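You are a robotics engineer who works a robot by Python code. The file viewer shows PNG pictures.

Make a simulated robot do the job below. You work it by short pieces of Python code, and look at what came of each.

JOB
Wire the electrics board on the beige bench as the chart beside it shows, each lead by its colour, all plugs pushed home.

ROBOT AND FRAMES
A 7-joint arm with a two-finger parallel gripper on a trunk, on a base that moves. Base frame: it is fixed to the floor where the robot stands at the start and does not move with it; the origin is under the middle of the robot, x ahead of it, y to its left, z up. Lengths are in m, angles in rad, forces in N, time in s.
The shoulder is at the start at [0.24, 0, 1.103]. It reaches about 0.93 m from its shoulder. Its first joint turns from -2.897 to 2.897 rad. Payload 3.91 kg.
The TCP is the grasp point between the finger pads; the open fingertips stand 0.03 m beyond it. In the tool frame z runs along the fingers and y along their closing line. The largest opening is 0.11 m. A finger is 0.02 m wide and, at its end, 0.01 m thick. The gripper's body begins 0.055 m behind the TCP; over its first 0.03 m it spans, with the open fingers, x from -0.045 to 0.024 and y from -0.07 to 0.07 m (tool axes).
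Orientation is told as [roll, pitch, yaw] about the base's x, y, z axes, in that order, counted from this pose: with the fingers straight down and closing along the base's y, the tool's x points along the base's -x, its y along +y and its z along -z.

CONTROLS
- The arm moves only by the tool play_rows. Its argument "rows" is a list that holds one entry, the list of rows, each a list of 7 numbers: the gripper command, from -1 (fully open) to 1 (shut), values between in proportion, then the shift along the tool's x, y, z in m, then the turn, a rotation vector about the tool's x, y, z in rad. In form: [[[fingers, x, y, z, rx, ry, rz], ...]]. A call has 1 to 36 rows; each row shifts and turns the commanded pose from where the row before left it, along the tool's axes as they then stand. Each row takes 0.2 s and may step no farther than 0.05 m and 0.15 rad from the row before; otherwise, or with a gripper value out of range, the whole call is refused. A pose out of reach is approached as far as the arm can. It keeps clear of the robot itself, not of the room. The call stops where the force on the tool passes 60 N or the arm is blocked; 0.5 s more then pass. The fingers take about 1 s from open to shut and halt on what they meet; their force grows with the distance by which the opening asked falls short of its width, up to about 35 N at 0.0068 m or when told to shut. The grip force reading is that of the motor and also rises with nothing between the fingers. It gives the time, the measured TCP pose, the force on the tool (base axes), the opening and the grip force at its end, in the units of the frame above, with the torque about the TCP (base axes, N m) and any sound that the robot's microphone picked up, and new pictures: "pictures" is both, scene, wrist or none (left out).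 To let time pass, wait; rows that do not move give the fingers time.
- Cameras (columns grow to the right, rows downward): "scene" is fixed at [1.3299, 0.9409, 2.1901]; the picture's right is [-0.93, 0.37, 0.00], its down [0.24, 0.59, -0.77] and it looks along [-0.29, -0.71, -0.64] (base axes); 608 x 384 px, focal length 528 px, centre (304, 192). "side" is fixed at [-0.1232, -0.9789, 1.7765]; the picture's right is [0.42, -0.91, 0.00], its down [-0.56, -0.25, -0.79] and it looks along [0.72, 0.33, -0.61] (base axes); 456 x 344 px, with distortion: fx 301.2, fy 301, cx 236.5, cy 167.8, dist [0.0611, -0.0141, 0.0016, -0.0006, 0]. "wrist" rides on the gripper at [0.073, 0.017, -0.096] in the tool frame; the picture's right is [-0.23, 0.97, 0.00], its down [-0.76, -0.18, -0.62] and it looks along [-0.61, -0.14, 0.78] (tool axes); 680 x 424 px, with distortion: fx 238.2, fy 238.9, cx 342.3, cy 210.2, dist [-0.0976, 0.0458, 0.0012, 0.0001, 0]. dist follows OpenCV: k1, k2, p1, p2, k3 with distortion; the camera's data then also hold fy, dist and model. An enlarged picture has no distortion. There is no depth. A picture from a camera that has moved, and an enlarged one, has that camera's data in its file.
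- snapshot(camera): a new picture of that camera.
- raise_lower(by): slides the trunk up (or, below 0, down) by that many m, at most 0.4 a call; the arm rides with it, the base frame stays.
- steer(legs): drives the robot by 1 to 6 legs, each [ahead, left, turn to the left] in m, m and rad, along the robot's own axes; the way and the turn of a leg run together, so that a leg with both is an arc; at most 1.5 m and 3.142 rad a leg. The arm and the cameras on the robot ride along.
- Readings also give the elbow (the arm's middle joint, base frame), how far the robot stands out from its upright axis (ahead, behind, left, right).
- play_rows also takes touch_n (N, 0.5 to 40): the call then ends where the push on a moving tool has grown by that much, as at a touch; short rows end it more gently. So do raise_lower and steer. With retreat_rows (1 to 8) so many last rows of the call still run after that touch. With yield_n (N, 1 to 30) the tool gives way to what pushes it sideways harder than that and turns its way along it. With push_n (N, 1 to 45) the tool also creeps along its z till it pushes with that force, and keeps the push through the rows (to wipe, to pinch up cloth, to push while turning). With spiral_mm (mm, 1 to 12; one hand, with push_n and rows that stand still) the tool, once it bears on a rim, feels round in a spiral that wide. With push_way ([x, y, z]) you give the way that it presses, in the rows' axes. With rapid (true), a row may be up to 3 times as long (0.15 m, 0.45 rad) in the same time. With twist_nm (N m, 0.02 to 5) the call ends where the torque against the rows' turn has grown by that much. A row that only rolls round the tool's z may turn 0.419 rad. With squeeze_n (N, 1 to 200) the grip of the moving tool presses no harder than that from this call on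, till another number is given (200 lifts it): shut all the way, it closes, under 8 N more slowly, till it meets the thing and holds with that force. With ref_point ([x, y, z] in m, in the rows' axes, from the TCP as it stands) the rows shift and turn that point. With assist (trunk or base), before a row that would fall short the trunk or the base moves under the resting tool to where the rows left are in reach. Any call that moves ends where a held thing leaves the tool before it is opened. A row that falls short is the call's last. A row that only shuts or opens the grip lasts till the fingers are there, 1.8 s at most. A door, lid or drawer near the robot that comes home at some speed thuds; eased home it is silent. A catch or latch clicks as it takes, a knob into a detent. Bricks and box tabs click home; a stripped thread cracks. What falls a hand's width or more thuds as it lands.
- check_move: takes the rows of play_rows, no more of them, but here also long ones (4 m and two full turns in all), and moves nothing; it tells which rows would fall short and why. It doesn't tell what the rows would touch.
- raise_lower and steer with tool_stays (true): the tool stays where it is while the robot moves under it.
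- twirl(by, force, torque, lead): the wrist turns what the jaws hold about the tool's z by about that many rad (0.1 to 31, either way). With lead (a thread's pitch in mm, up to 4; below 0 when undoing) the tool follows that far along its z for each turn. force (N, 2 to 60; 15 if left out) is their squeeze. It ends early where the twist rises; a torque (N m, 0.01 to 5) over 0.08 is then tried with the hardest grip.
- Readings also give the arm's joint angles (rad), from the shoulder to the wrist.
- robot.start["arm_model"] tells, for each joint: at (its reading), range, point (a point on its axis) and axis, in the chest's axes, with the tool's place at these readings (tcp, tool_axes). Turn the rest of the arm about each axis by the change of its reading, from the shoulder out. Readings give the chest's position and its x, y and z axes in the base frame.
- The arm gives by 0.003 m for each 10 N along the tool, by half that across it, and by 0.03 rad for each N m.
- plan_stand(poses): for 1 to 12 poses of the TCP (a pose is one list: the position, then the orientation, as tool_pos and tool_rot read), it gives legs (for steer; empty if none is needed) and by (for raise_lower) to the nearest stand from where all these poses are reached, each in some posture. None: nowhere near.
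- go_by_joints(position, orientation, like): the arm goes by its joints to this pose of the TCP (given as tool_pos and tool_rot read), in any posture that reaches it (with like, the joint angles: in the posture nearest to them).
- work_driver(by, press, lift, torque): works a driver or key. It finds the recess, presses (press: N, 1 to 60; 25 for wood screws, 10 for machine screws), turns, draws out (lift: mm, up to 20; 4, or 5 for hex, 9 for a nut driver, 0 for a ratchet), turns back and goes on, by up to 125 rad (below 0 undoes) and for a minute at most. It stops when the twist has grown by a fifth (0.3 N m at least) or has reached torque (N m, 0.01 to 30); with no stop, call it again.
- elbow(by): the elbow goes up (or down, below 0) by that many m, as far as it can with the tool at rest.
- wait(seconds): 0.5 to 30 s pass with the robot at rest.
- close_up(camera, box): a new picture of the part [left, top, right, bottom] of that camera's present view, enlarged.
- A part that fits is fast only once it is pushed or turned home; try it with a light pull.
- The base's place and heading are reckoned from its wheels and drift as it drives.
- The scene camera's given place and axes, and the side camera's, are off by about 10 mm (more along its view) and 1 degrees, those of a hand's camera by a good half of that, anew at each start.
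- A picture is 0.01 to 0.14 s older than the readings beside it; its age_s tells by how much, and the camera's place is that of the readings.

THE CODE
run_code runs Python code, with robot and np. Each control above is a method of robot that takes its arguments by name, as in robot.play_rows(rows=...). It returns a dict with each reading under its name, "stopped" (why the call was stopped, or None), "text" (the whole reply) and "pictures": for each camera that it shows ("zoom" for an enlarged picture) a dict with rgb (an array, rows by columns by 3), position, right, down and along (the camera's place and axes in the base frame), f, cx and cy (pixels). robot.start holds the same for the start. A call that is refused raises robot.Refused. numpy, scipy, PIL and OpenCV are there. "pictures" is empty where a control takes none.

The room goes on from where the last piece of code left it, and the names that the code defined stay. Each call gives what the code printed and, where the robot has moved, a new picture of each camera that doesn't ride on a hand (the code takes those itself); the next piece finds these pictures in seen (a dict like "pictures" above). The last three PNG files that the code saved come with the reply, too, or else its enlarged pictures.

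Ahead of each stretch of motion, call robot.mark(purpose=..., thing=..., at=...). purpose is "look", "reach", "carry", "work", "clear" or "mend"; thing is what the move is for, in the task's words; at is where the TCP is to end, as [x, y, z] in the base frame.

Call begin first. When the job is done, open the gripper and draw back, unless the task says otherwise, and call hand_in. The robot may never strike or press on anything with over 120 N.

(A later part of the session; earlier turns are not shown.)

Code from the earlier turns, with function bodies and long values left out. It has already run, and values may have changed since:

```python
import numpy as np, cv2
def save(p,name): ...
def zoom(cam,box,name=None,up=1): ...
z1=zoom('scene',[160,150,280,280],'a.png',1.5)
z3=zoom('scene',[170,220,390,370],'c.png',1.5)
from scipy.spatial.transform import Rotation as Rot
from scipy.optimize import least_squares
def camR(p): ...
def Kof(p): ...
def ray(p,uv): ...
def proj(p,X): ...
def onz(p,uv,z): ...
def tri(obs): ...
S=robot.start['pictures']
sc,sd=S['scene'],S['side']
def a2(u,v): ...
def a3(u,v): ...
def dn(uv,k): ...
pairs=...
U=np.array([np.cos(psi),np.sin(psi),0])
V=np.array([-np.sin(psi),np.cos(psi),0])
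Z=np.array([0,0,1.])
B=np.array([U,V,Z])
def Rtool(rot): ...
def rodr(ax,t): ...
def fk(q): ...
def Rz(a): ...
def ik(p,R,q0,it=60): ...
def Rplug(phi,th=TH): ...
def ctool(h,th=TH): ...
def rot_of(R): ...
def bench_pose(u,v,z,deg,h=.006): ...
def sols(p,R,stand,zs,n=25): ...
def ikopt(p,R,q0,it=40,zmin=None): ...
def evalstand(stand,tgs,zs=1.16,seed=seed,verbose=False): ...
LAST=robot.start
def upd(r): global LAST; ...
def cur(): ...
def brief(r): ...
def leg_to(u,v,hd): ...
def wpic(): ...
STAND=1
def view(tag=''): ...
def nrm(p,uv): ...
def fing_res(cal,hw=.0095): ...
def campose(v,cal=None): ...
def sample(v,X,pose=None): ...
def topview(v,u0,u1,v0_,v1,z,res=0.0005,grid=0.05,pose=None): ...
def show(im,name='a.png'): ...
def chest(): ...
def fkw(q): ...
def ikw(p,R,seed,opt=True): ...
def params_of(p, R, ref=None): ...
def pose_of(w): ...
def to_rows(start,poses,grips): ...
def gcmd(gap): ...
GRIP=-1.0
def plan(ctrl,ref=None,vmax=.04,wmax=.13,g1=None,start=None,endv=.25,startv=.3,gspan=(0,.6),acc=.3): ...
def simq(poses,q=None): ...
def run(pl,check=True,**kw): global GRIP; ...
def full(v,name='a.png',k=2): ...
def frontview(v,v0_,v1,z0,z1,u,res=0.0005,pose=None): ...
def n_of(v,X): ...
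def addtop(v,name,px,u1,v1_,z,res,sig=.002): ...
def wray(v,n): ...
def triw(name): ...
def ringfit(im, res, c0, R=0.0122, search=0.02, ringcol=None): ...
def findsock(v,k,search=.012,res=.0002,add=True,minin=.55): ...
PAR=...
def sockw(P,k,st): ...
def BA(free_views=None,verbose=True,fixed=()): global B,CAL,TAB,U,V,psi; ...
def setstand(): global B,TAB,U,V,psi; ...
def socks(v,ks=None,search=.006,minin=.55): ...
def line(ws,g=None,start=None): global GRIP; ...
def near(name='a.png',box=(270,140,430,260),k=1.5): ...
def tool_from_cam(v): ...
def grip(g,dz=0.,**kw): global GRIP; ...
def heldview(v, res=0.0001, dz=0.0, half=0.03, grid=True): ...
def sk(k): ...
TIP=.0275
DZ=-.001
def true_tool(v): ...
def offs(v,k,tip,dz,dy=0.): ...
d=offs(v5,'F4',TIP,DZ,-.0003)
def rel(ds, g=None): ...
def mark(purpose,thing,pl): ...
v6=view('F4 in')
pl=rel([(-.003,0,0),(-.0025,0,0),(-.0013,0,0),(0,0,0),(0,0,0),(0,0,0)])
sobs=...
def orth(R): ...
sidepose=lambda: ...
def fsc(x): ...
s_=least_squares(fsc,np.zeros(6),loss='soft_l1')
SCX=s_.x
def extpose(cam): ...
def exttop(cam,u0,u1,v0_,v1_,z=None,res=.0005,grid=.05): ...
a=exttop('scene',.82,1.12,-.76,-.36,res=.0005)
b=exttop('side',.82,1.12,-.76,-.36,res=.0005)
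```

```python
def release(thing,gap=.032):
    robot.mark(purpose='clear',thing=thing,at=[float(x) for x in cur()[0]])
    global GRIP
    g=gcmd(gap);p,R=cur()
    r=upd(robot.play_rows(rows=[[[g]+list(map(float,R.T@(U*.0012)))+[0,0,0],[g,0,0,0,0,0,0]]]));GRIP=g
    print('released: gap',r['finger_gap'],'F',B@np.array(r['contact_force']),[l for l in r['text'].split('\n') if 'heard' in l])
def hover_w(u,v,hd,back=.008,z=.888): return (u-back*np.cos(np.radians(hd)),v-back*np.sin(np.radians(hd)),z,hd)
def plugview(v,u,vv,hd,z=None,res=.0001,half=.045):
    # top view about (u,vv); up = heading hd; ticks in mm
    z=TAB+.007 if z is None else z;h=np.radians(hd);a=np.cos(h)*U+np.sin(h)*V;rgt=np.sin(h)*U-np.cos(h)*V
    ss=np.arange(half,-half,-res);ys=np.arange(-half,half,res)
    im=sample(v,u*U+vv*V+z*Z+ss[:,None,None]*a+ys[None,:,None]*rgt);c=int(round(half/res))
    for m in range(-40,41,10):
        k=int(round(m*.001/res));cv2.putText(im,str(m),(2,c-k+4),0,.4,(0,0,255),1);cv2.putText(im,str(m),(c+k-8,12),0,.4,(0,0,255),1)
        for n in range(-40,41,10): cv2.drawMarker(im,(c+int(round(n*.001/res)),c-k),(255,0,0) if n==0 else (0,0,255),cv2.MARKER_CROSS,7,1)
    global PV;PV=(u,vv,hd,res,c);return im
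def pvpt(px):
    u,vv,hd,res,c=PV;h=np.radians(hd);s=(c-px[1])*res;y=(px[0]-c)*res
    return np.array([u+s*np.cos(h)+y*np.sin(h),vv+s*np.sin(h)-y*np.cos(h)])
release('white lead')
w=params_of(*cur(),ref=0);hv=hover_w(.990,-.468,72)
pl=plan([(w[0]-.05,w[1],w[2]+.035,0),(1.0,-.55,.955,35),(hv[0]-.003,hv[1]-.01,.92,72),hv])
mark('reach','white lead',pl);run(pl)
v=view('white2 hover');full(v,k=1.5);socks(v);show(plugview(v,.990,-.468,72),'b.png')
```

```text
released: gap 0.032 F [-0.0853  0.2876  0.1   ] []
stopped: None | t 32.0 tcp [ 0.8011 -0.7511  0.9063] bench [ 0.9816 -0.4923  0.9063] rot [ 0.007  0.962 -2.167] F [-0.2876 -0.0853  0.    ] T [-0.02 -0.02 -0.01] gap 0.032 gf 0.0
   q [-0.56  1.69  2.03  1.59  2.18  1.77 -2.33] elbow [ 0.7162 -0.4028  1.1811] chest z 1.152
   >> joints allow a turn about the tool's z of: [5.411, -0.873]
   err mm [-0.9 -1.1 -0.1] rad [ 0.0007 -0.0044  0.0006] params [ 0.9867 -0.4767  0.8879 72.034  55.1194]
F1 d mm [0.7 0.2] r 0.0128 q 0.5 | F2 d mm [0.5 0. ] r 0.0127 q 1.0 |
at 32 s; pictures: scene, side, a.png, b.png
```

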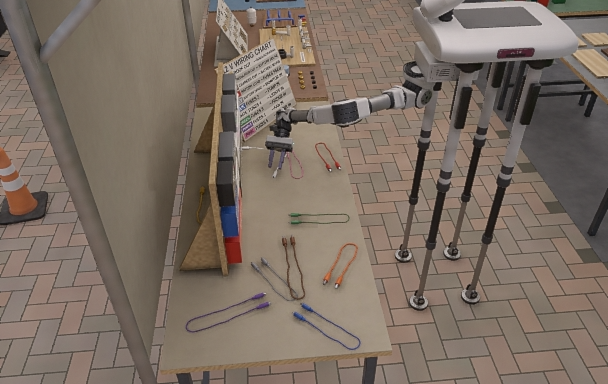

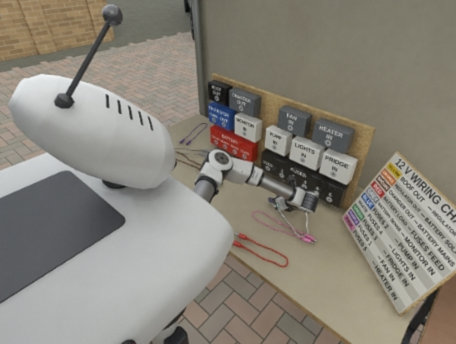

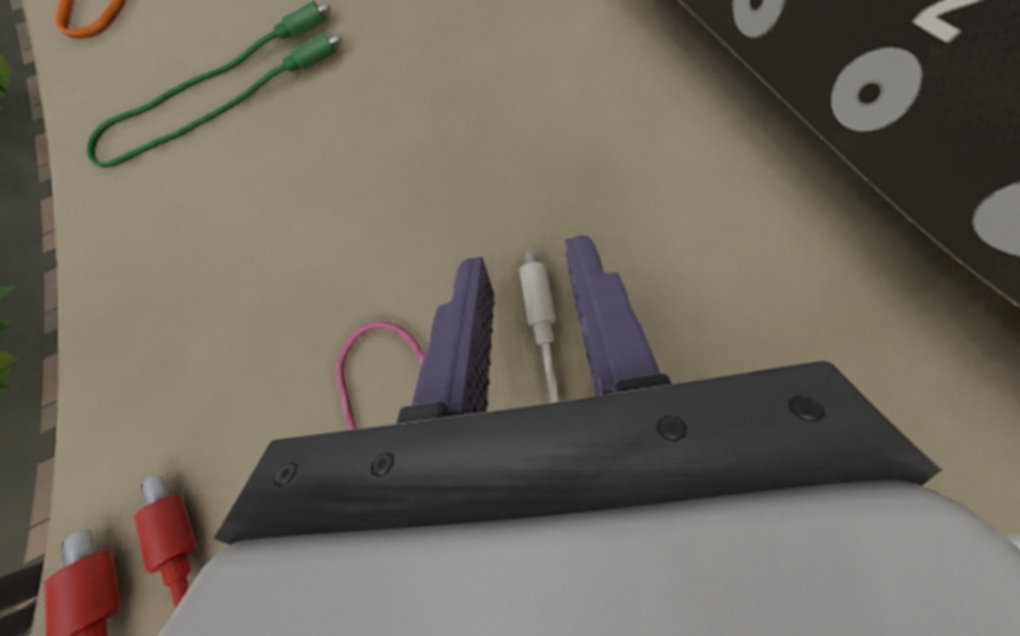

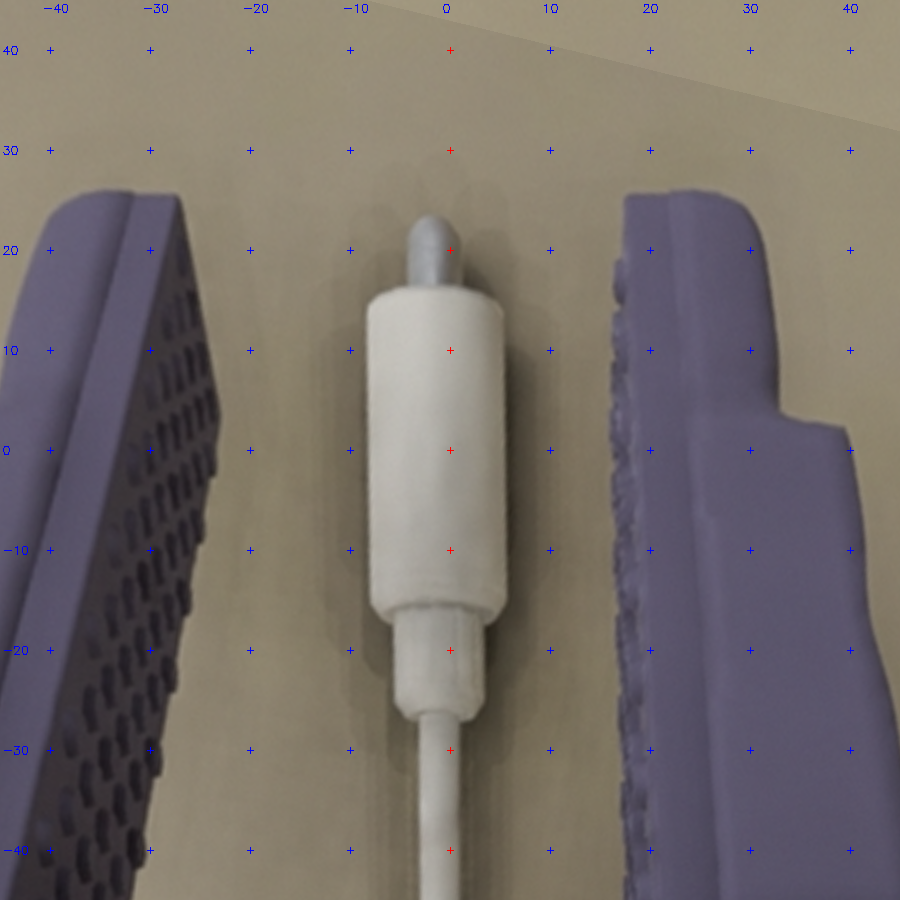

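```python
ZG=.858
def take(thing,tip_px,rear_px,tipd=.0275,hd=None,zg=None,th=55):
    global DZ,GZ
    t=pvpt(tip_px);r_=pvpt(rear_px);a=(t-r_)/np.linalg.norm(t-r_);c=t-a*tipd
    w=params_of(*cur(),ref=PV[2]);h=np.degrees(np.arctan2(a[1],a[0]));h=w[3]+(h-w[3]+180)%360-180
    print('plug',c,round(h,1));hd=h if hd is None else hd;zg=ZG if zg is None else zg
    ws=[]
    for f in (.12,.3,.5,.68,.82,.92,.97,1.):
        g=min(1,f/.68);ws.append((w[0]+g*(c[0]-w[0]),w[1]+g*(c[1]-w[1]),w[2]+f*(zg-w[2]),w[3]+g*(hd-w[3]),th))
    pl=line(ws);mark('reach',thing,pl);r=run(pl,touch_n=5)
    if r is None: return False
    w=params_of(*cur(),ref=hd)
    if r['stopped'] and w[2]>zg+.0025: print('stopped high; not closing');return False
    r=grip(1.0,dz=.0005 if r['stopped'] else 0)
    w2=params_of(*cur(),ref=hd);w3=params_of(*tool_from_cam(dict(full=wpic())),ref=hd)
    GZ=(w[2]+w2[2]+w3[2])/3;print('grip z',round(GZ,4),w[2],w2[2],w3[2]);return r['finger_gap']>.008
def front(k,tip=None,gapu=.02):
    s=sk(k);return (s[0]-(TIP if tip is None else tip)-gapu,s[1],s[2]-DZ,0)
def look_front(k,tag):
    global v
    v=view(tag);print('cam params',params_of(*tool_from_cam(v),ref=0));socks(v);BA(free_views=None,verbose=False)
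    f=cv2.resize(v['full']['rgb'],(1203,750),interpolation=cv2.INTER_CUBIC)[:,150:1050]
    h=heldview(v,dz=DZ)[:750];show(np.hstack([f,h]));offs(v,k,TIP,DZ)
if take('white lead',(433,214),(440,712)):
    DZ=.8562-GZ;print('DZ',DZ)
    w=params_of(*cur(),ref=72);f=front('LIGHTS')
    pl=plan([(w[0]+.005,w[1],.92,w[3]),(1.0,-.49,1.01,25),(1.03,f[1],f[2],0),f],vmax=.035)
    mark('carry','white lead',pl);run(pl);look_front('LIGHTS','LIGHTS front')
```

```text
plug [ 0.9875 -0.4713] 72.8
stopped: None | t 34.2 tcp [ 0.8041 -0.7466  0.8767] bench [ 0.9832 -0.4871  0.8767] rot [-0.008  0.961 -2.164] F [-0.2202  0.039   0.3   ] T [-0.03  0.    0.02] gap 0.032 gf 0.1
   q [-0.55  1.64  2.06  1.54  2.2   1.74 -2.34] elbow [ 0.718  -0.4063  1.1584] chest z 1.152
   >> joints allow a turn about the tool's z of: [5.411, -0.873]
   err mm [ 0.5 -0.2  0.3] rad [0.0024 0.0041 0.0018] params [ 0.9879 -0.4715  0.8583 72.9106 55.0624]
stopped: None | t 35.0 tcp [ 0.8041 -0.7465  0.8766] bench [ 0.9832 -0.487   0.8766] rot [-0.008  0.961 -2.164] F [ 0.2486 -0.1349 -0.8   ] T [ 0.01 -0.01  0.  ] gap 0.012 gf 35.2
   q [-0.55  1.64  2.06  1.54  2.2   1.74 -2.34] elbow [ 0.718  -0.4063  1.1584] chest z 1.152
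   >> mean force: [-0.23, 0.05, 0.09]
   >> joints allow a turn about the tool's z of: [5.411, -0.873]
grip z 0.8579 0.8583190485767938 0.8582190485767938 0.8572138292364636
DZ -0.0017173087966837475
stopped: None | t 38.0 tcp [ 0.8703 -0.7884  1.059 ] bench [ 1.0586 -0.5083  1.059 ] rot [0.008 0.962 2.861] F [-0.4899 -0.4583  0.1   ] T [-0.03  0.    0.01] gap 0.0119 gf 34.7
   q [-1.    1.91  1.78  1.82  2.24  0.74 -1.29] elbow [ 0.6056 -0.2994  1.265 ] chest z 1.1502
   >> joints allow a turn about the tool's z of: [4.538, -2.793]
   err mm [-0.4  0.1  0.8] rad [-0.0046 -0.0021  0.0012] params [ 1.0749 -0.5084  1.0406  0.0702 55.1197]
cam params [ 1.0737 -0.5086  1.0395  0.0227 55.0165]
SENSE d mm [1.  0.8] r 0.0127 q 0.88 | LOAD d mm [0.8 0.8] r 0.0127 q 0.86 | PUMP d mm [1.1 0.4] r 0.0126 q 1.0 | LIGHTS d mm [1.  0.2] r 0.0126 q 1.0 | FRIDGE d mm [ 0.8 -0. ] r 0.0125 q 1.0 | FEED d mm [1.2 0.3] r 0.0127 q 0.92 | F1 d mm [1.1 0. ] r 0.0127 q 1.0 | F2 d mm [7.5 2.4] r 0.0148 q 0.17 | F3 d mm [ 0.9 -0.3] r 0.0128 q 0.46 | F4 d mm [ 0.8 -0.3] r 0.0127 q 0.82 | F5 d mm [ 0.7 -0.4] r 0.0127 q 0.99 | 
socket - tip (u,v,z) mm [21.6  1.1  0.5] axis [ 1.      0.0001 -0.    ]
at 38 s; pictures: scene, side, a.png
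```

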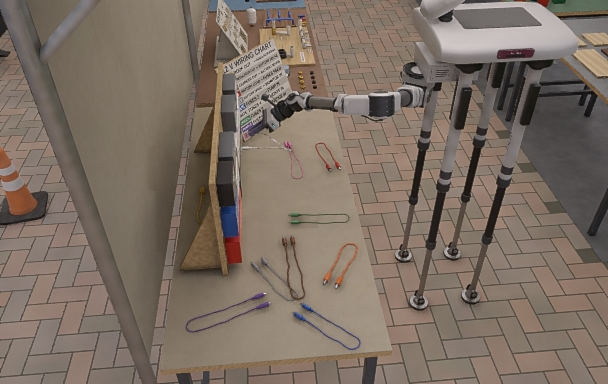

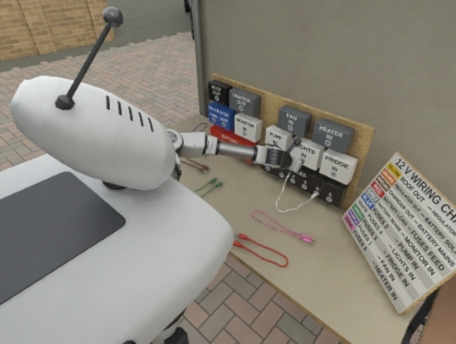

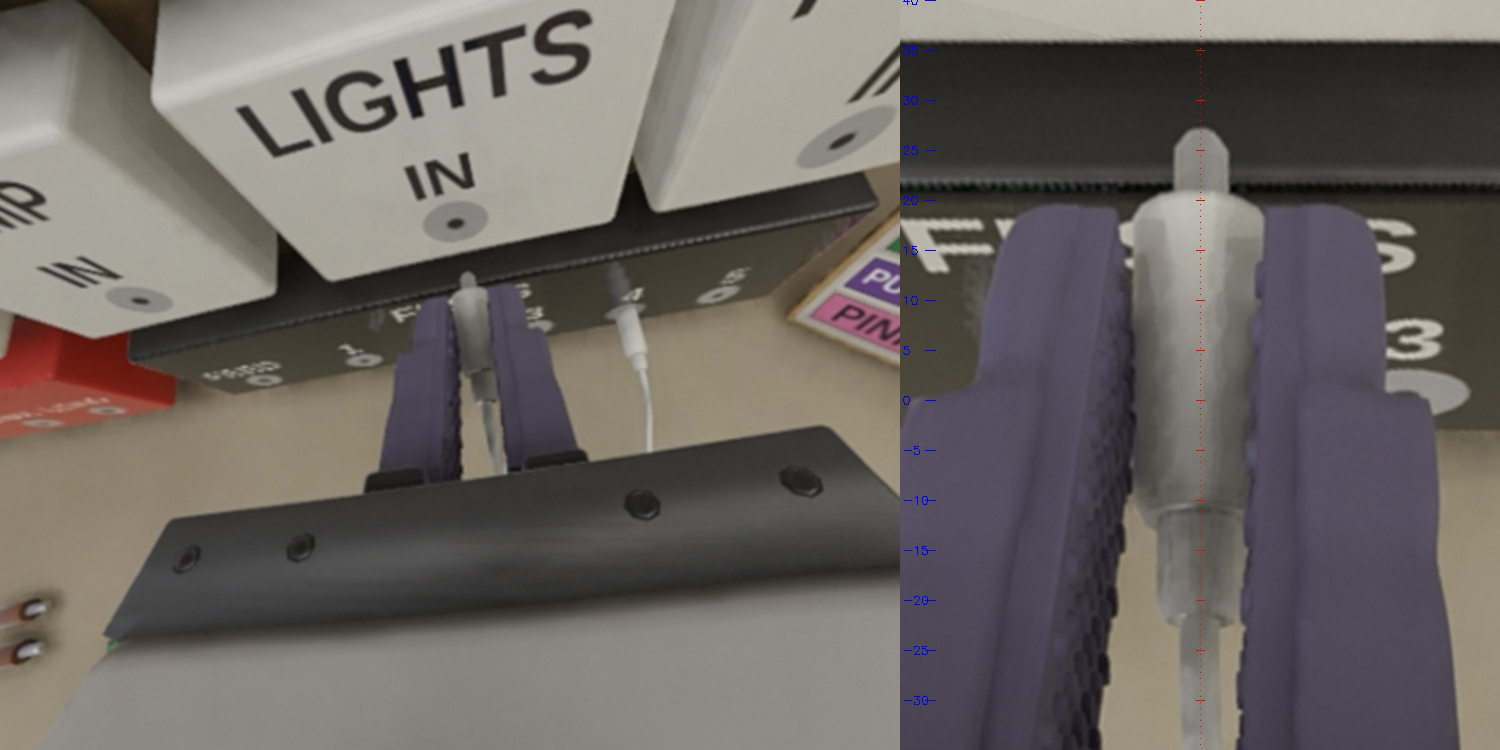

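```python
def heard(r): return [l for l in r['text'].split('\n') if 'heard' in l]
def insert(k,thing,tip=None,dy=0.,pin=.009,over=.005,touch=15,dzadj=0.):
    tip=TIP if tip is None else tip
    d=offs(v,k,tip,DZ,dy);d[2]+=dzadj;a=d[0]-.003;n=int(np.ceil((.003+pin+over)/.0022))
    pl=rel([(a*.24,d[1]/2,d[2]/2),(a*.3,d[1]/2,d[2]/2),(a*.28,0,0),(a*.18,0,0)]+[((.003+pin+over)/n,0,0)]*n)
    p0=B@true_tool(v)[0];m0=B@cur()[0]
    mark('work',thing,pl);r=run(pl,touch_n=touch)
    if r is None: return False
    depth=(B@cur()[0]-m0)[0]-d[0];F=B@np.array(r['contact_force']);print('depth mm',round(depth*1000,1),'of',pin*1000,heard(r))
    if not any('snap' in h or 'click' in h for h in heard(r)): return False
    return pulltest(thing)
def pulltest(thing):
    F=B@np.array(LAST['contact_force']);m1=B@cur()[0];back=max(0,-F[0])/2050+.0013
    pl=rel([(-back*.5,0,0),(-back*.35,0,0),(-back*.15,0,0),(0,0,0),(0,0,0)]);mark('work',thing,pl)
    r=upd(robot.play_rows(rows=[pl['rows']]));F=B@np.array(r['mean force'] if 'mean force' in r else r['contact_force']);mv=(B@cur()[0]-m1)[0]
    print('pull: F',F,'moved mm',round(mv*1000,1),heard(r),r['stopped']);return F[0]>1.0
ok=insert('LIGHTS','white lead',tip=.0272,dzadj=-.0003);print(ok)
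near('a.png',k=1)
a=exttop('scene',.82,1.12,-.80,-.40,res=.0005);b=exttop('side',.82,1.12,-.80,-.40,res=.0005);show(np.hstack([a,b]),'b.png')
```

```text
socket - tip (u,v,z) mm [21.9  1.1  0.5] axis [ 1.      0.0001 -0.    ]
stopped: None | t 40.8 tcp [ 0.9    -0.7957  1.0602] bench [ 1.0889 -0.5073  1.0602] rot [0.009 0.955 2.861] F [-12.4715  -0.1482  -0.7   ] T [0.06 0.2  0.  ] gap 0.0119 gf 34.9
   q [-0.93  1.89  1.79  1.69  2.17  0.71 -1.2 ] elbow [ 0.6256 -0.3145  1.2572] chest z 1.1499
   >> joints allow a turn about the tool's z of: [4.538, -2.793]
   >> heard: snap
   err mm [-5.3  0.4  1. ] rad [-0.0006  0.007  -0.0008] params 
depth mm 8.7 of 9.0 ['heard: snap']
pull: F [ 6.8517 -2.6741 -0.64  ] moved mm -0.4 [] None
True
at 42 s; pictures: scene, side, a.png, b.png
```

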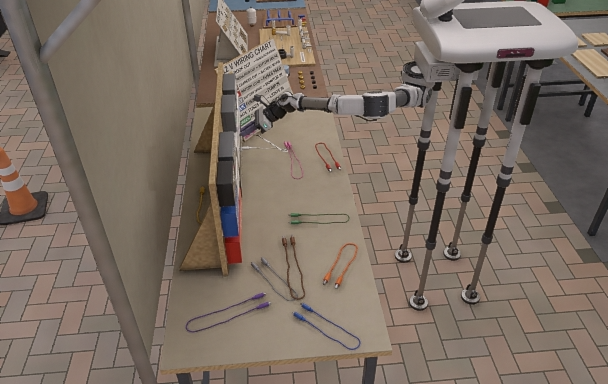

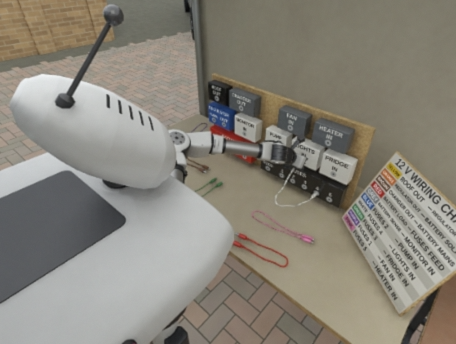

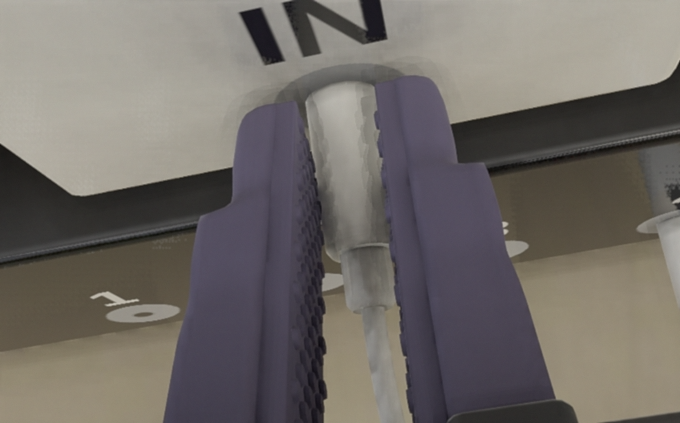

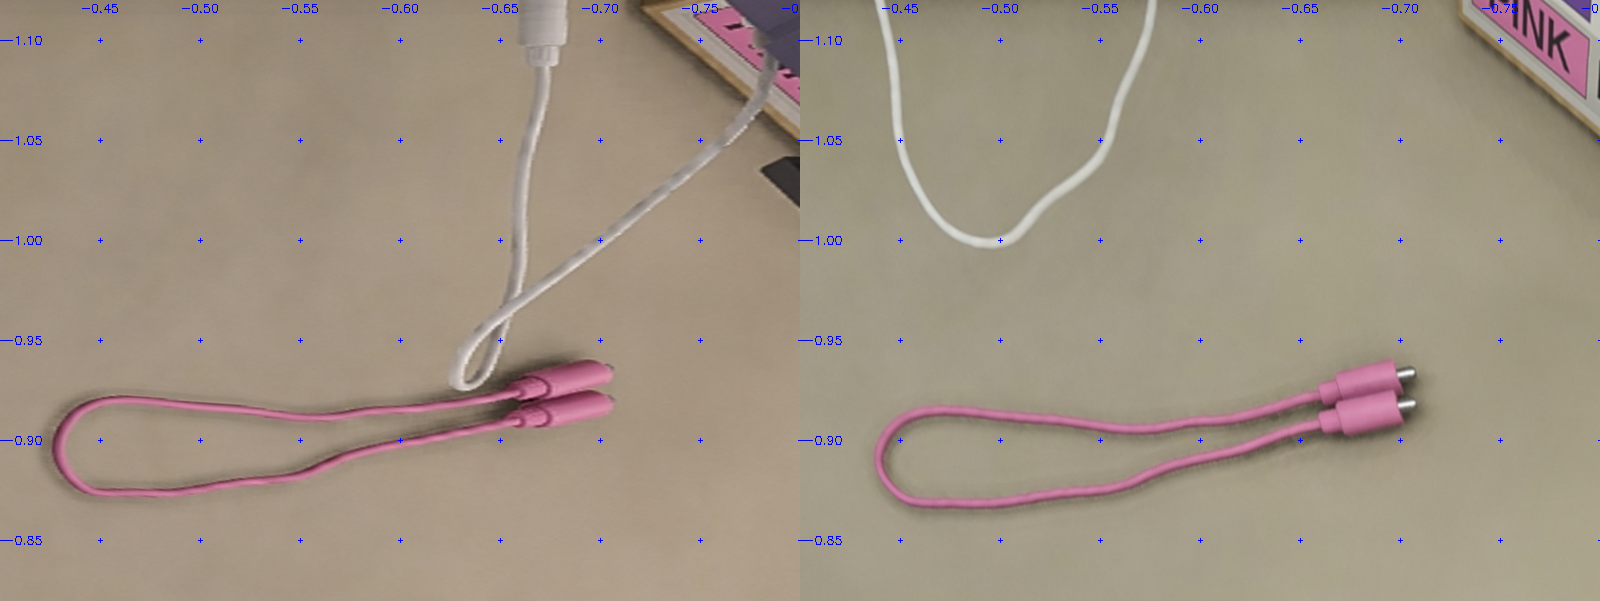

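```python
def pulltest(thing):
    F=B@np.array(LAST['contact_force']);m1=B@cur()[0];back=max(0,-F[0])/2500+.0012
    pl=rel([(-back*.5,0,0),(-back*.35,0,0),(-back*.15,0,0),(0,0,0),(0,0,0)]);mark('work',thing,pl)
    r=upd(robot.play_rows(rows=[pl['rows']]));F=B@np.array(r['mean force'] if 'mean force' in r else r['contact_force']);mv=(B@cur()[0]-m1)[0]
    print('pull: F',F,'moved mm',round(mv*1000,1),heard(r),r['stopped']);return F[0]>1.0
release('white lead')
w=params_of(*cur(),ref=0);hv=(.903,-.57,.89,-82)
pl=plan([(w[0]-.06,w[1],w[2]+.035,0),(.95,-.53,1.07,-30),(.89,-.56,.99,-80),(.895,-.565,.93,-82),hv],g1=gcmd(.012),gspan=(.4,.9))
print(np.round(simq(pl['poses']),2)[::3])
mark('reach','pink lead',pl);run(pl)
v=view('pink hover');full(v,k=1.5);socks(v);show(topview(v,.85,.98,-.73,-.50,TAB+.004,res=.0002,grid=.01),'b.png')
zs_=zoom('scene',[232,105,332,190],'c.png',1.5)
```

```text
released: gap 0.032 F [-0.0782 -0.4403 -0.3   ] []
[[-0.98  1.91  1.78  1.75  2.18  0.71 -1.23  0.  ]
 [-1.22  2.02  1.72  2.01  2.03  0.48 -1.01  0.  ]
 [-1.36  1.93  1.69  2.04  1.28  0.34  0.02  0.  ]
 [-1.38  1.57  1.55  1.96  1.05  0.74  0.65  0.  ]
 [-1.29  1.39  1.56  1.8   0.94  1.05  1.07  0.  ]
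 [-1.23  1.28  1.64  1.69  0.98  1.07  1.22  0.  ]]
stopped: None | t 46.4 tcp [ 0.7069 -0.788   0.9081] bench [ 0.9016 -0.5548  0.9081] rot [-0.003  0.957  1.42 ] F [-0.8168 -0.7634 -0.3   ] T [-0.01  0.01 -0.01] gap 0.012 gf 0.1
   q [-1.24  1.24  1.6   1.69  1.03  1.1   1.19] elbow [ 0.5401 -0.2597  1.0346] chest z 1.1498
   >> joints allow a turn about the tool's z of: [1.92, -5.236]
   err mm [ 0.9 -0.9 -0.3] rad [ 0.0031 -0.0013  0.    ] params [  0.9039  -0.5709   0.8897 -81.9993  54.8322]
F2 d mm [-0.4  1.4] r 0.0127 q 0.49 | F3 d mm [-0.2  1.3] r 0.0126 q 1.0 | F4 d mm [0.2 1.4] r 0.0126 q 0.81 | F5 d mm [0.5 1.6] r 0.0126 q 1.0 |
at 46 s; pictures: scene, side, a.png, b.png, c.png
```

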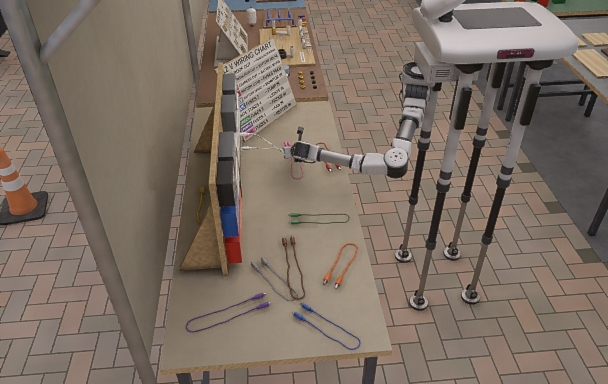

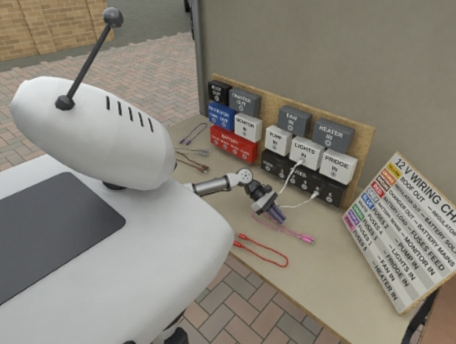

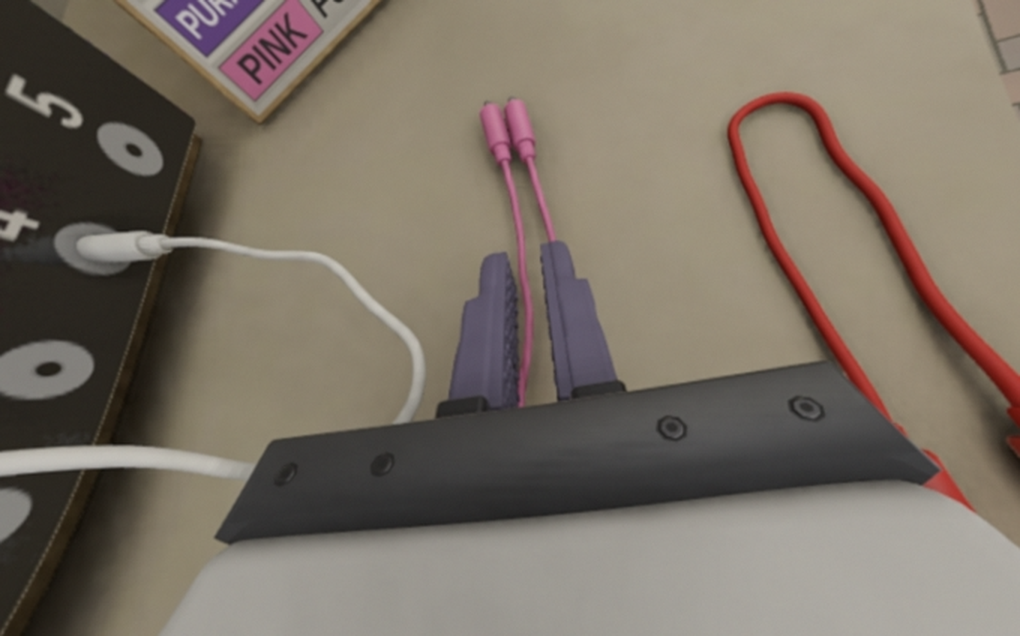

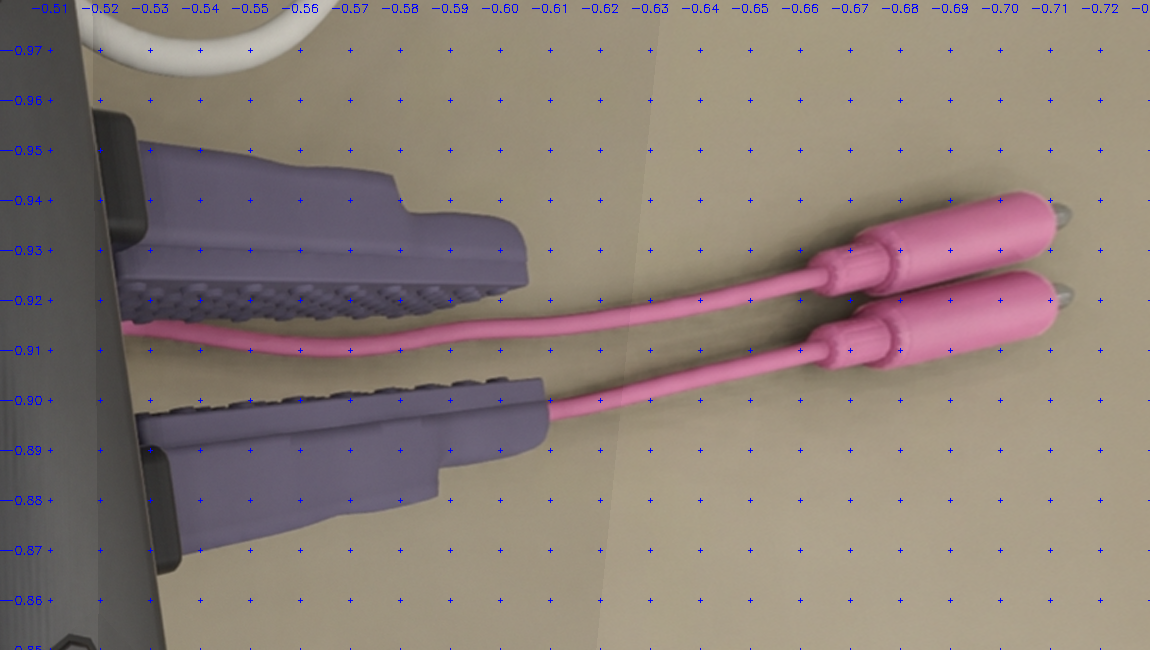

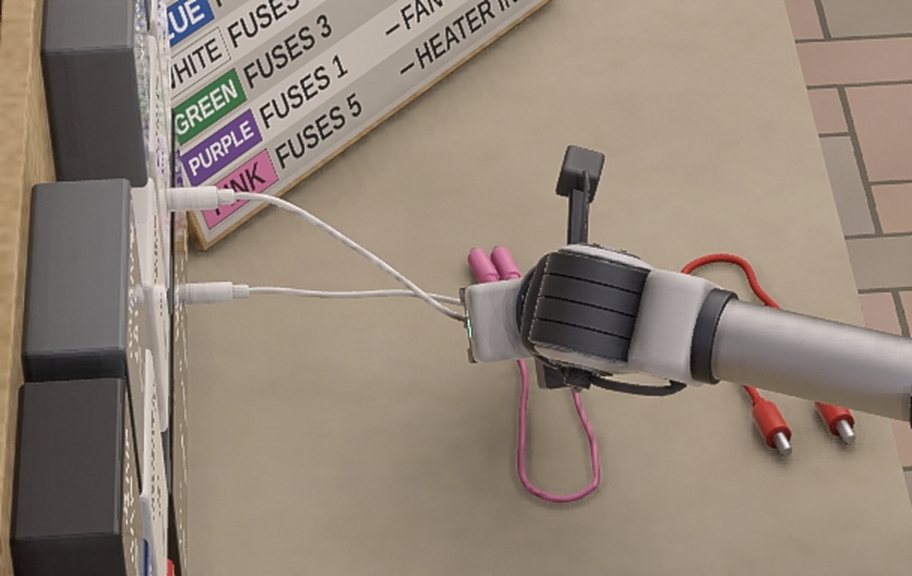

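```python
ws=[(.906,-.574,.884,-81),(.910,-.579,.876,-80),(.912,-.583,.868,-79),(.9125,-.586,.862,-78),(.913,-.590,.8588,-77),(.9135,-.597,.858,-76),(.9145,-.606,.858,-76),(.916,-.616,.858,-76),(.9175,-.626,.858,-76),(.919,-.635,.858,-76),(.920,-.641,.858,-76),(.9207,-.644,.858,-76),(.921,-.645,.858,-76)]
gaps=[.012]*6+[.016,.020,.026,.032,.038,.042,.042]
pl=line(ws)
for r_,g in zip(pl['rows'],gaps): r_[0]=gcmd(g)
pl['g']=gcmd(.042)
mark('reach','pink lead',pl);run(pl,touch_n=6)
v=view('pink slide');show(plugview(v,.9295,-.683,-76),'b.png')
```

```text
stopped: stopped in row 13: the force on the tool changed by as much as was asked; the commanded pose now lies on the row's line, as far along as the tool got | t 50.8 tcp [ 0.7014 -0.858   0.8757] bench [ 0.9162 -0.6235  0.8757] rot [-0.013  0.96   1.518] F [0.0959 0.0284 0.    ] T [0.   0.01 0.04] gap 0.0423 gf 0.0
   q [-1.15  1.21  1.68  1.75  1.18  0.87  1.01] elbow [ 0.5611 -0.2782  1.0187] chest z 1.1498
   >> joints allow a turn about the tool's z of: [1.92, -5.411]
   >> stopped in row 13: the force on the tool changed by as much as was asked; the commanded pose now lies on the row's line, as far along as the tool got
   err mm [-0.9  5.7 -0.7] rad [ 0.0017 -0.0073  0.0015] params [  0.9203  -0.6392   0.8573 -75.9146  55.007 ]
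at 51 s; pictures: scene, side, b.png
```

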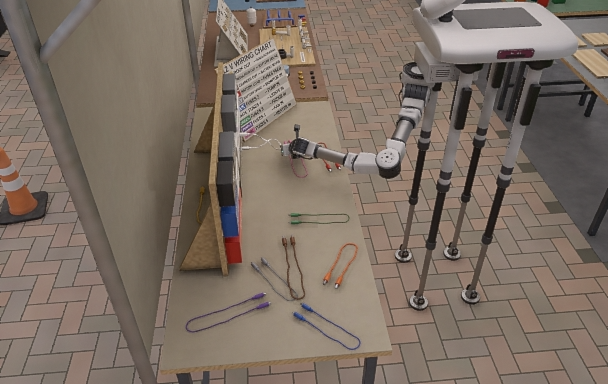

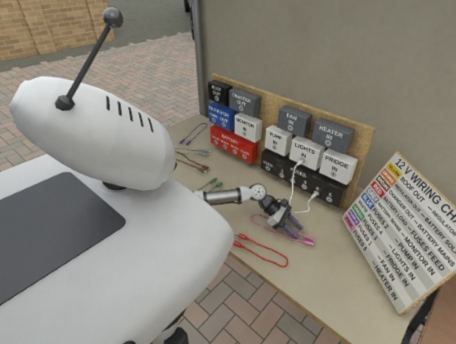

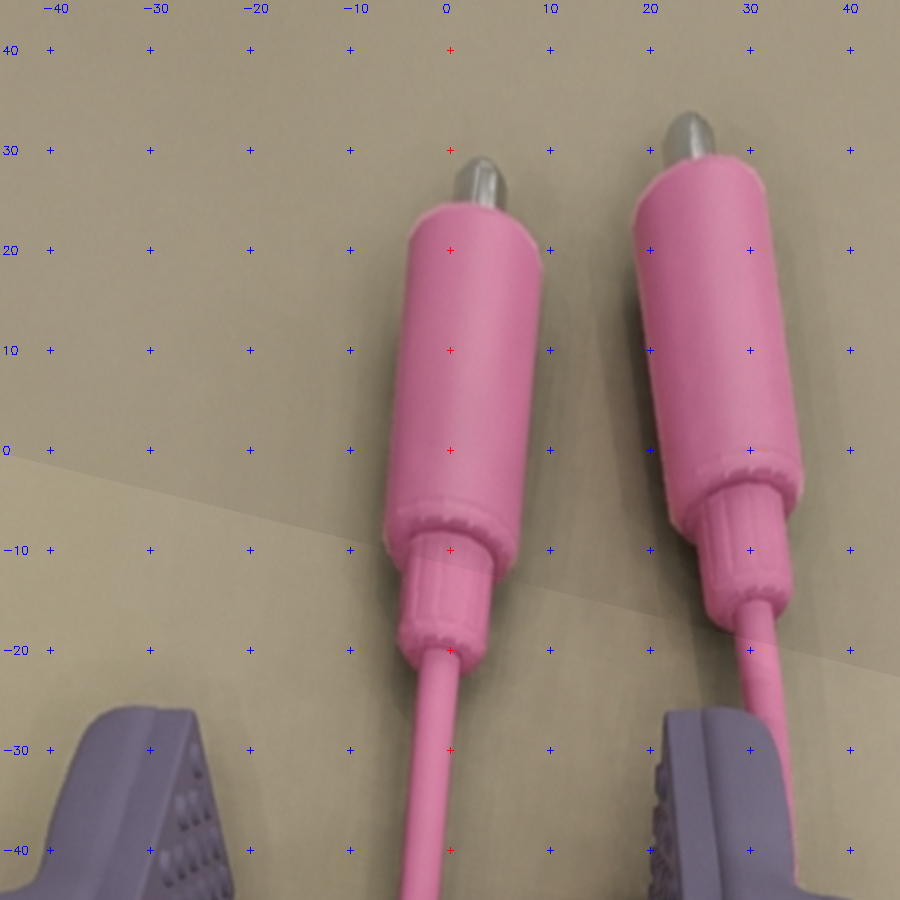

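```python
t=pvpt((484,157));r_=pvpt((441,650));a=(t-r_)/np.linalg.norm(t-r_);c=t-a*.0275;print(c,np.degrees(np.arctan2(a[1],a[0])))
c=c+np.array([.0008,0])
w=params_of(*cur(),ref=-76)
fs=[.03,.08,.16,.27,.4,.55,.7,.85,.95,1.]
ws=[(w[0]+f*(c[0]-w[0]),w[1]+f*(c[1]-w[1]),w[2]+min(1,f*6)*(.8585-w[2]),w[3]+f*(-79-w[3])) for f in fs]
pl=line(ws,g=gcmd(.021));mark('reach','pink lead',pl);r=run(pl,touch_n=8)
near('a.png',k=1)
```

```text
[ 0.929  -0.6851] -80.98478557140031
stopped: None | t 53.5 tcp [ 0.6973 -0.904   0.8761] bench [ 0.9253 -0.6687  0.8761] rot [0.006 0.961 1.48 ] F [-1.5234 -0.1384 -0.2   ] T [ 0.02 -0.02  0.02] gap 0.0212 gf 0.0
   q [-1.04  1.21  1.66  1.71  1.18  0.86  0.99] elbow [ 0.5962 -0.2979  1.0175] chest z 1.1498
   >> joints allow a turn about the tool's z of: [2.094, -5.236]
   err mm [-1.3  0.4 -0.8] rad [-0.0017  0.0032  0.0003] params [  0.9284  -0.6847   0.8577 -78.9838  55.0619]
at 54 s; pictures: scene, side, a.png
```

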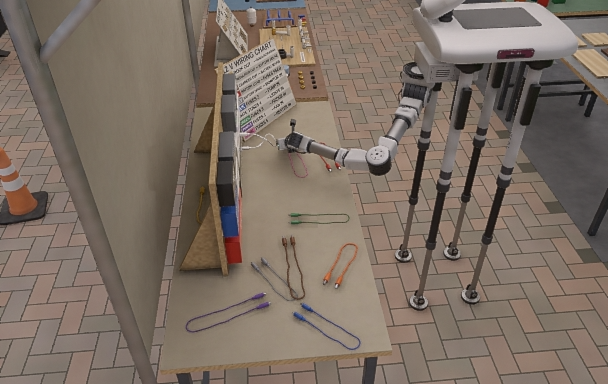

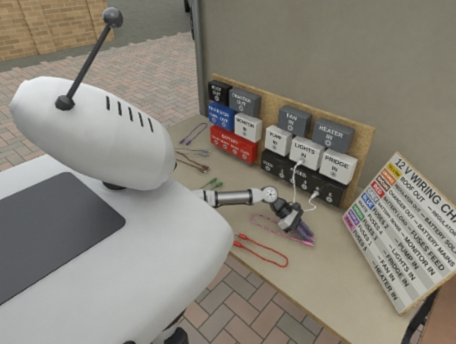

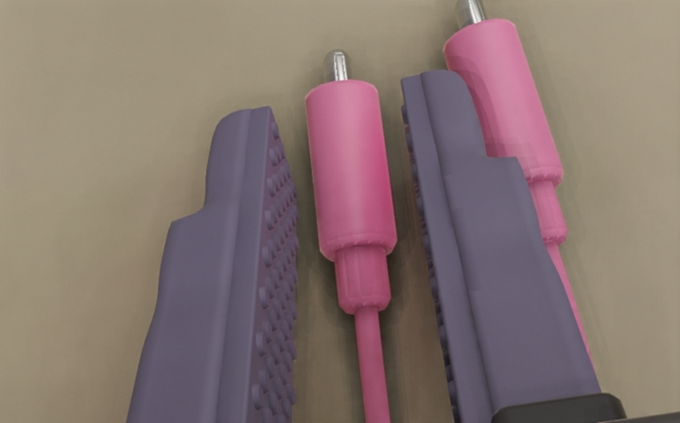

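```python
def close_here(hd):
    global GZ,DZ
    w=params_of(*cur(),ref=hd);r=grip(1.0)
    w2=params_of(*cur(),ref=hd);w3=params_of(*tool_from_cam(dict(full=wpic())),ref=hd)
    GZ=(w[2]+w2[2]+w3[2])/3;DZ=.856-GZ;print('grip z',round(GZ,4),w[2],w2[2],w3[2],'DZ',DZ);return r['finger_gap']>.008
if close_here(-79):
    w=params_of(*cur(),ref=-79);f=front('F5',tip=.031)
    pl=plan([(w[0],w[1]-.003,.90,w[3]+5),(.95,-.69,.925,-25),(1.0,f[1]-.005,f[2]+.004,0),(1.04,f[1],f[2],0),f],vmax=.03)
    mark('carry','pink lead',pl);run(pl);look_front('F5','F5 front')
    a=exttop('scene',.75,1.12,-.90,-.45,res=.0006);b=exttop('side',.75,1.12,-.90,-.45,res=.0006);show(np.hstack([a,b]),'b.png')
```

```text
stopped: None | t 54.4 tcp [ 0.6972 -0.904   0.8761] bench [ 0.9252 -0.6688  0.8761] rot [0.006 0.961 1.48 ] F [-0.3197 -1.0333 -0.6   ] T [0. 0. 0.] gap 0.0116 gf 35.0
   q [-1.04  1.21  1.66  1.71  1.18  0.86  0.99] elbow [ 0.5962 -0.2979  1.0175] chest z 1.1498
   >> mean force: [0.22, -0.18, -0.18]
   >> joints allow a turn about the tool's z of: [2.094, -5.236]
grip z 0.8575 0.8577188569693476 0.8577188569693476 0.857041636089312 DZ -0.0014931166760023817
stopped: None | t 57.8 tcp [ 0.8257 -0.9309  0.9299] bench [ 1.0561 -0.658   0.9299] rot [0.002 0.961 2.856] F [-0.4687  0.174  -0.3   ] T [ 0.03  0.01 -0.01] gap 0.0122 gf 35.0
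   q [-0.73  1.17  1.51  1.77  2.79  1.2  -1.1 ] elbow [ 0.6657 -0.3705  1.0118] chest z 1.15
   >> joints allow a turn about the tool's z of: [5.236, -2.094]
   err mm [0.8 0.4 2.1] rad [-0.0011 -0.0011  0.0008] params [ 1.0724 -0.6581  0.9115  0.043  55.0613]
cam params [ 1.0724 -0.6572  0.9106  0.0324 55.1717]
F1 d mm [-1.   1.1] r 0.0126 q 1.0 | F2 d mm [-0.8  1.2] r 0.0126 q 1.0 | F3 d mm [-0.5  1.2] r 0.0126 q 1.0 | F4 d mm [-0.2  1.2] r 0.0126 q 0.81 | F5 d mm [0.1 1.3] r 0.0126 q 1.0 | 
socket - tip (u,v,z) mm [23.1 -1.2 -0.7] axis [ 1.     -0.0006  0.002 ]
at 58 s; pictures: scene, side, a.png, b.png
```

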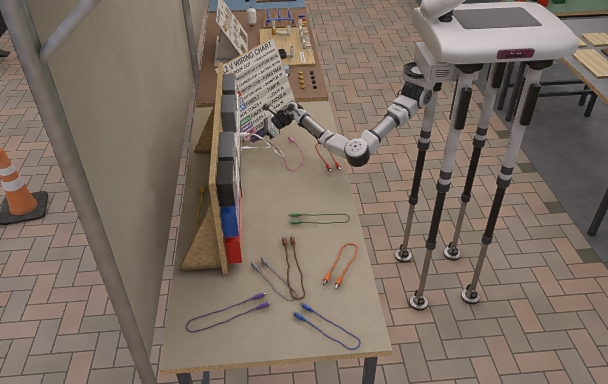

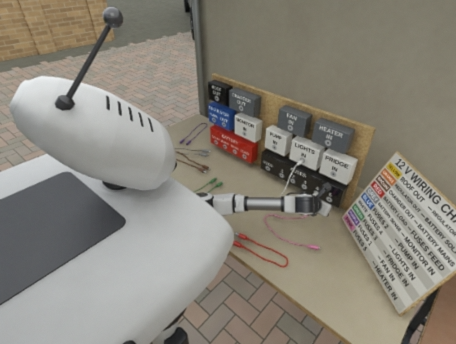

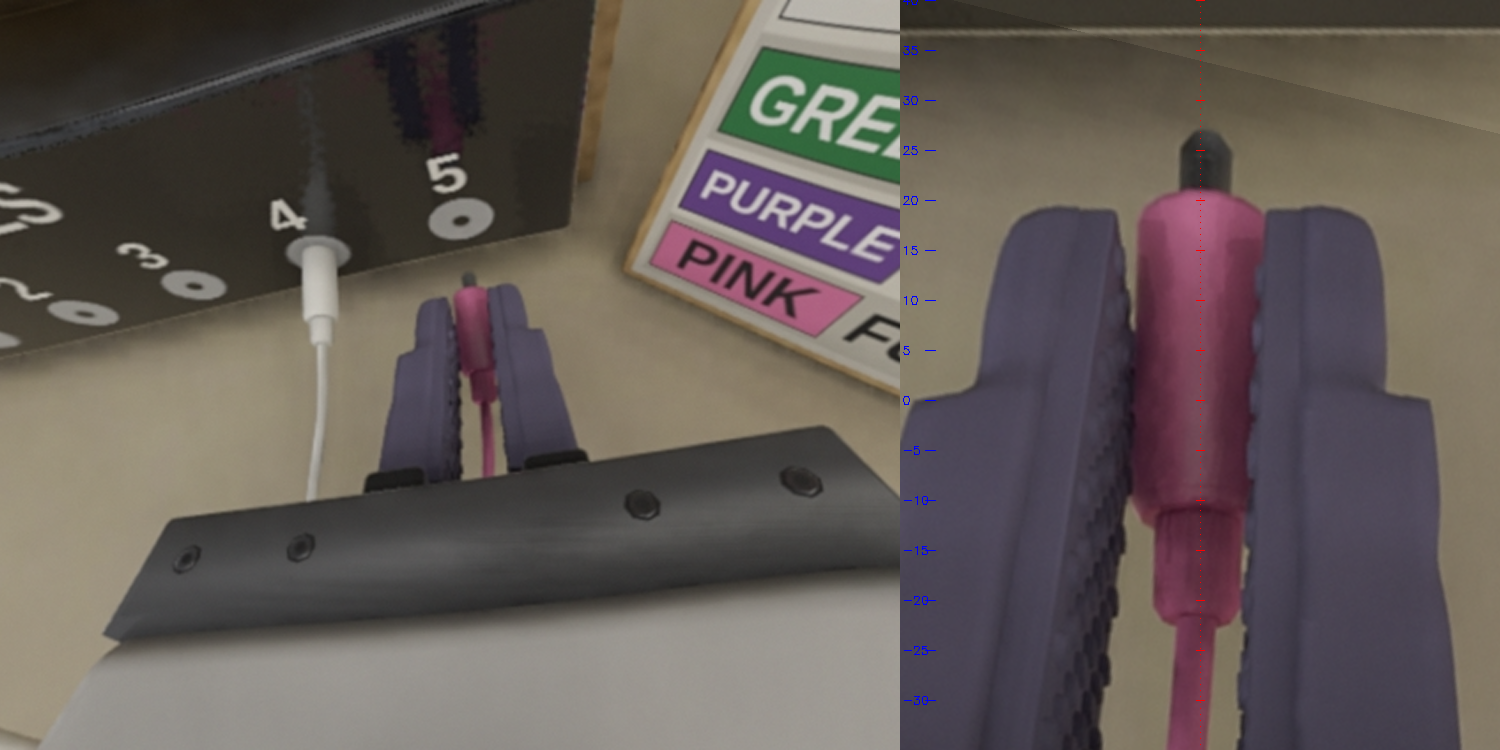

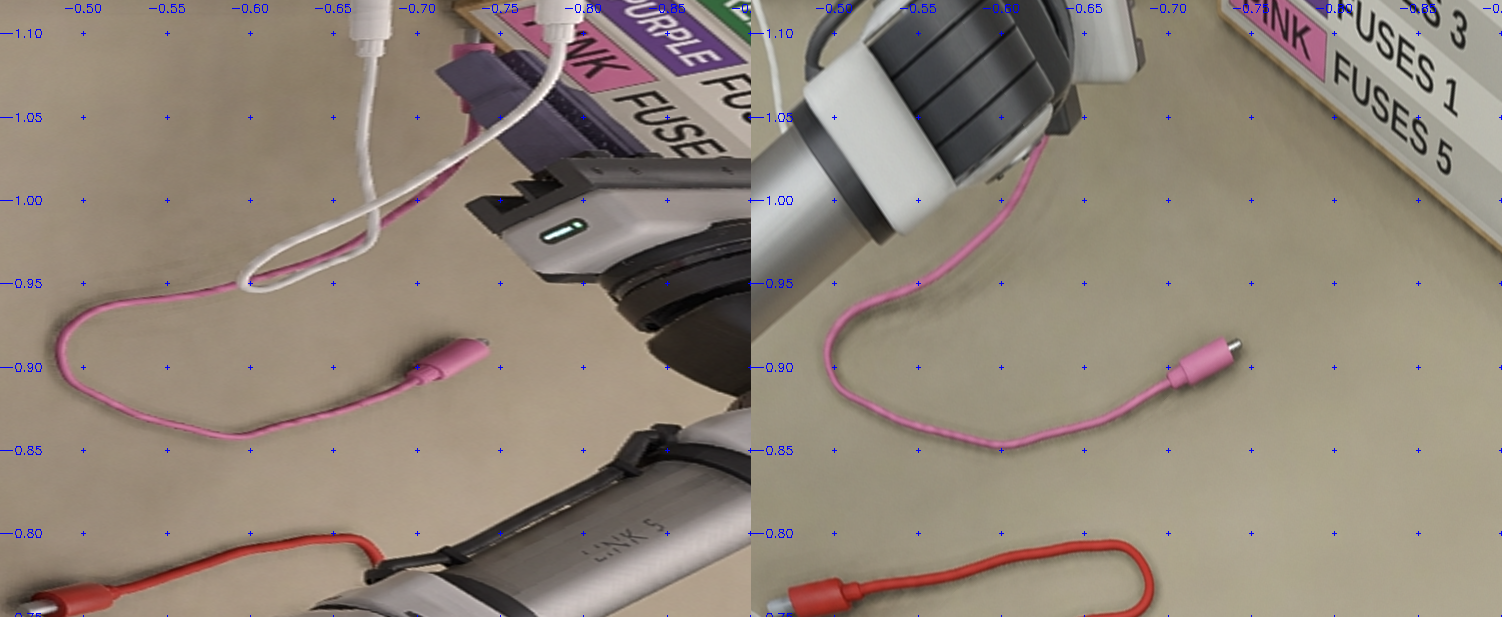

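```python
ok=insert('F5','pink lead',tip=.0272,dy=.0005);print(ok)
near('a.png',k=1)
a=exttop('scene',.68,1.12,-.80,-.10,res=.0007);show(a,'b.png')
```

```text
socket - tip (u,v,z) mm [23.4 -0.7 -0.7] axis [ 1.     -0.0006  0.002 ]
stopped: None | t 61.2 tcp [ 0.8573 -0.9404  0.9287] bench [ 1.0883 -0.6595  0.9287] rot [0.    0.957 2.857] F [-10.5816   0.528    1.4   ] T [0.05 0.15 0.08] gap 0.0122 gf 34.5
   q [-0.66  1.19  1.47  1.64  2.75  1.14 -1.07] elbow [ 0.6792 -0.3919  1.0164] chest z 1.1492
   >> joints allow a turn about the tool's z of: [5.236, -2.094]
   >> heard: snap
   err mm [-4.4  0.5 -0.5] rad [0.0011 0.004  0.0026] params 
depth mm 9.6 of 9.0 ['heard: snap']
pull: F [ 2.6314 -0.5792  1.53  ] moved mm -0.3 [] None
True
at 62 s; pictures: scene, side, a.png, b.png
```

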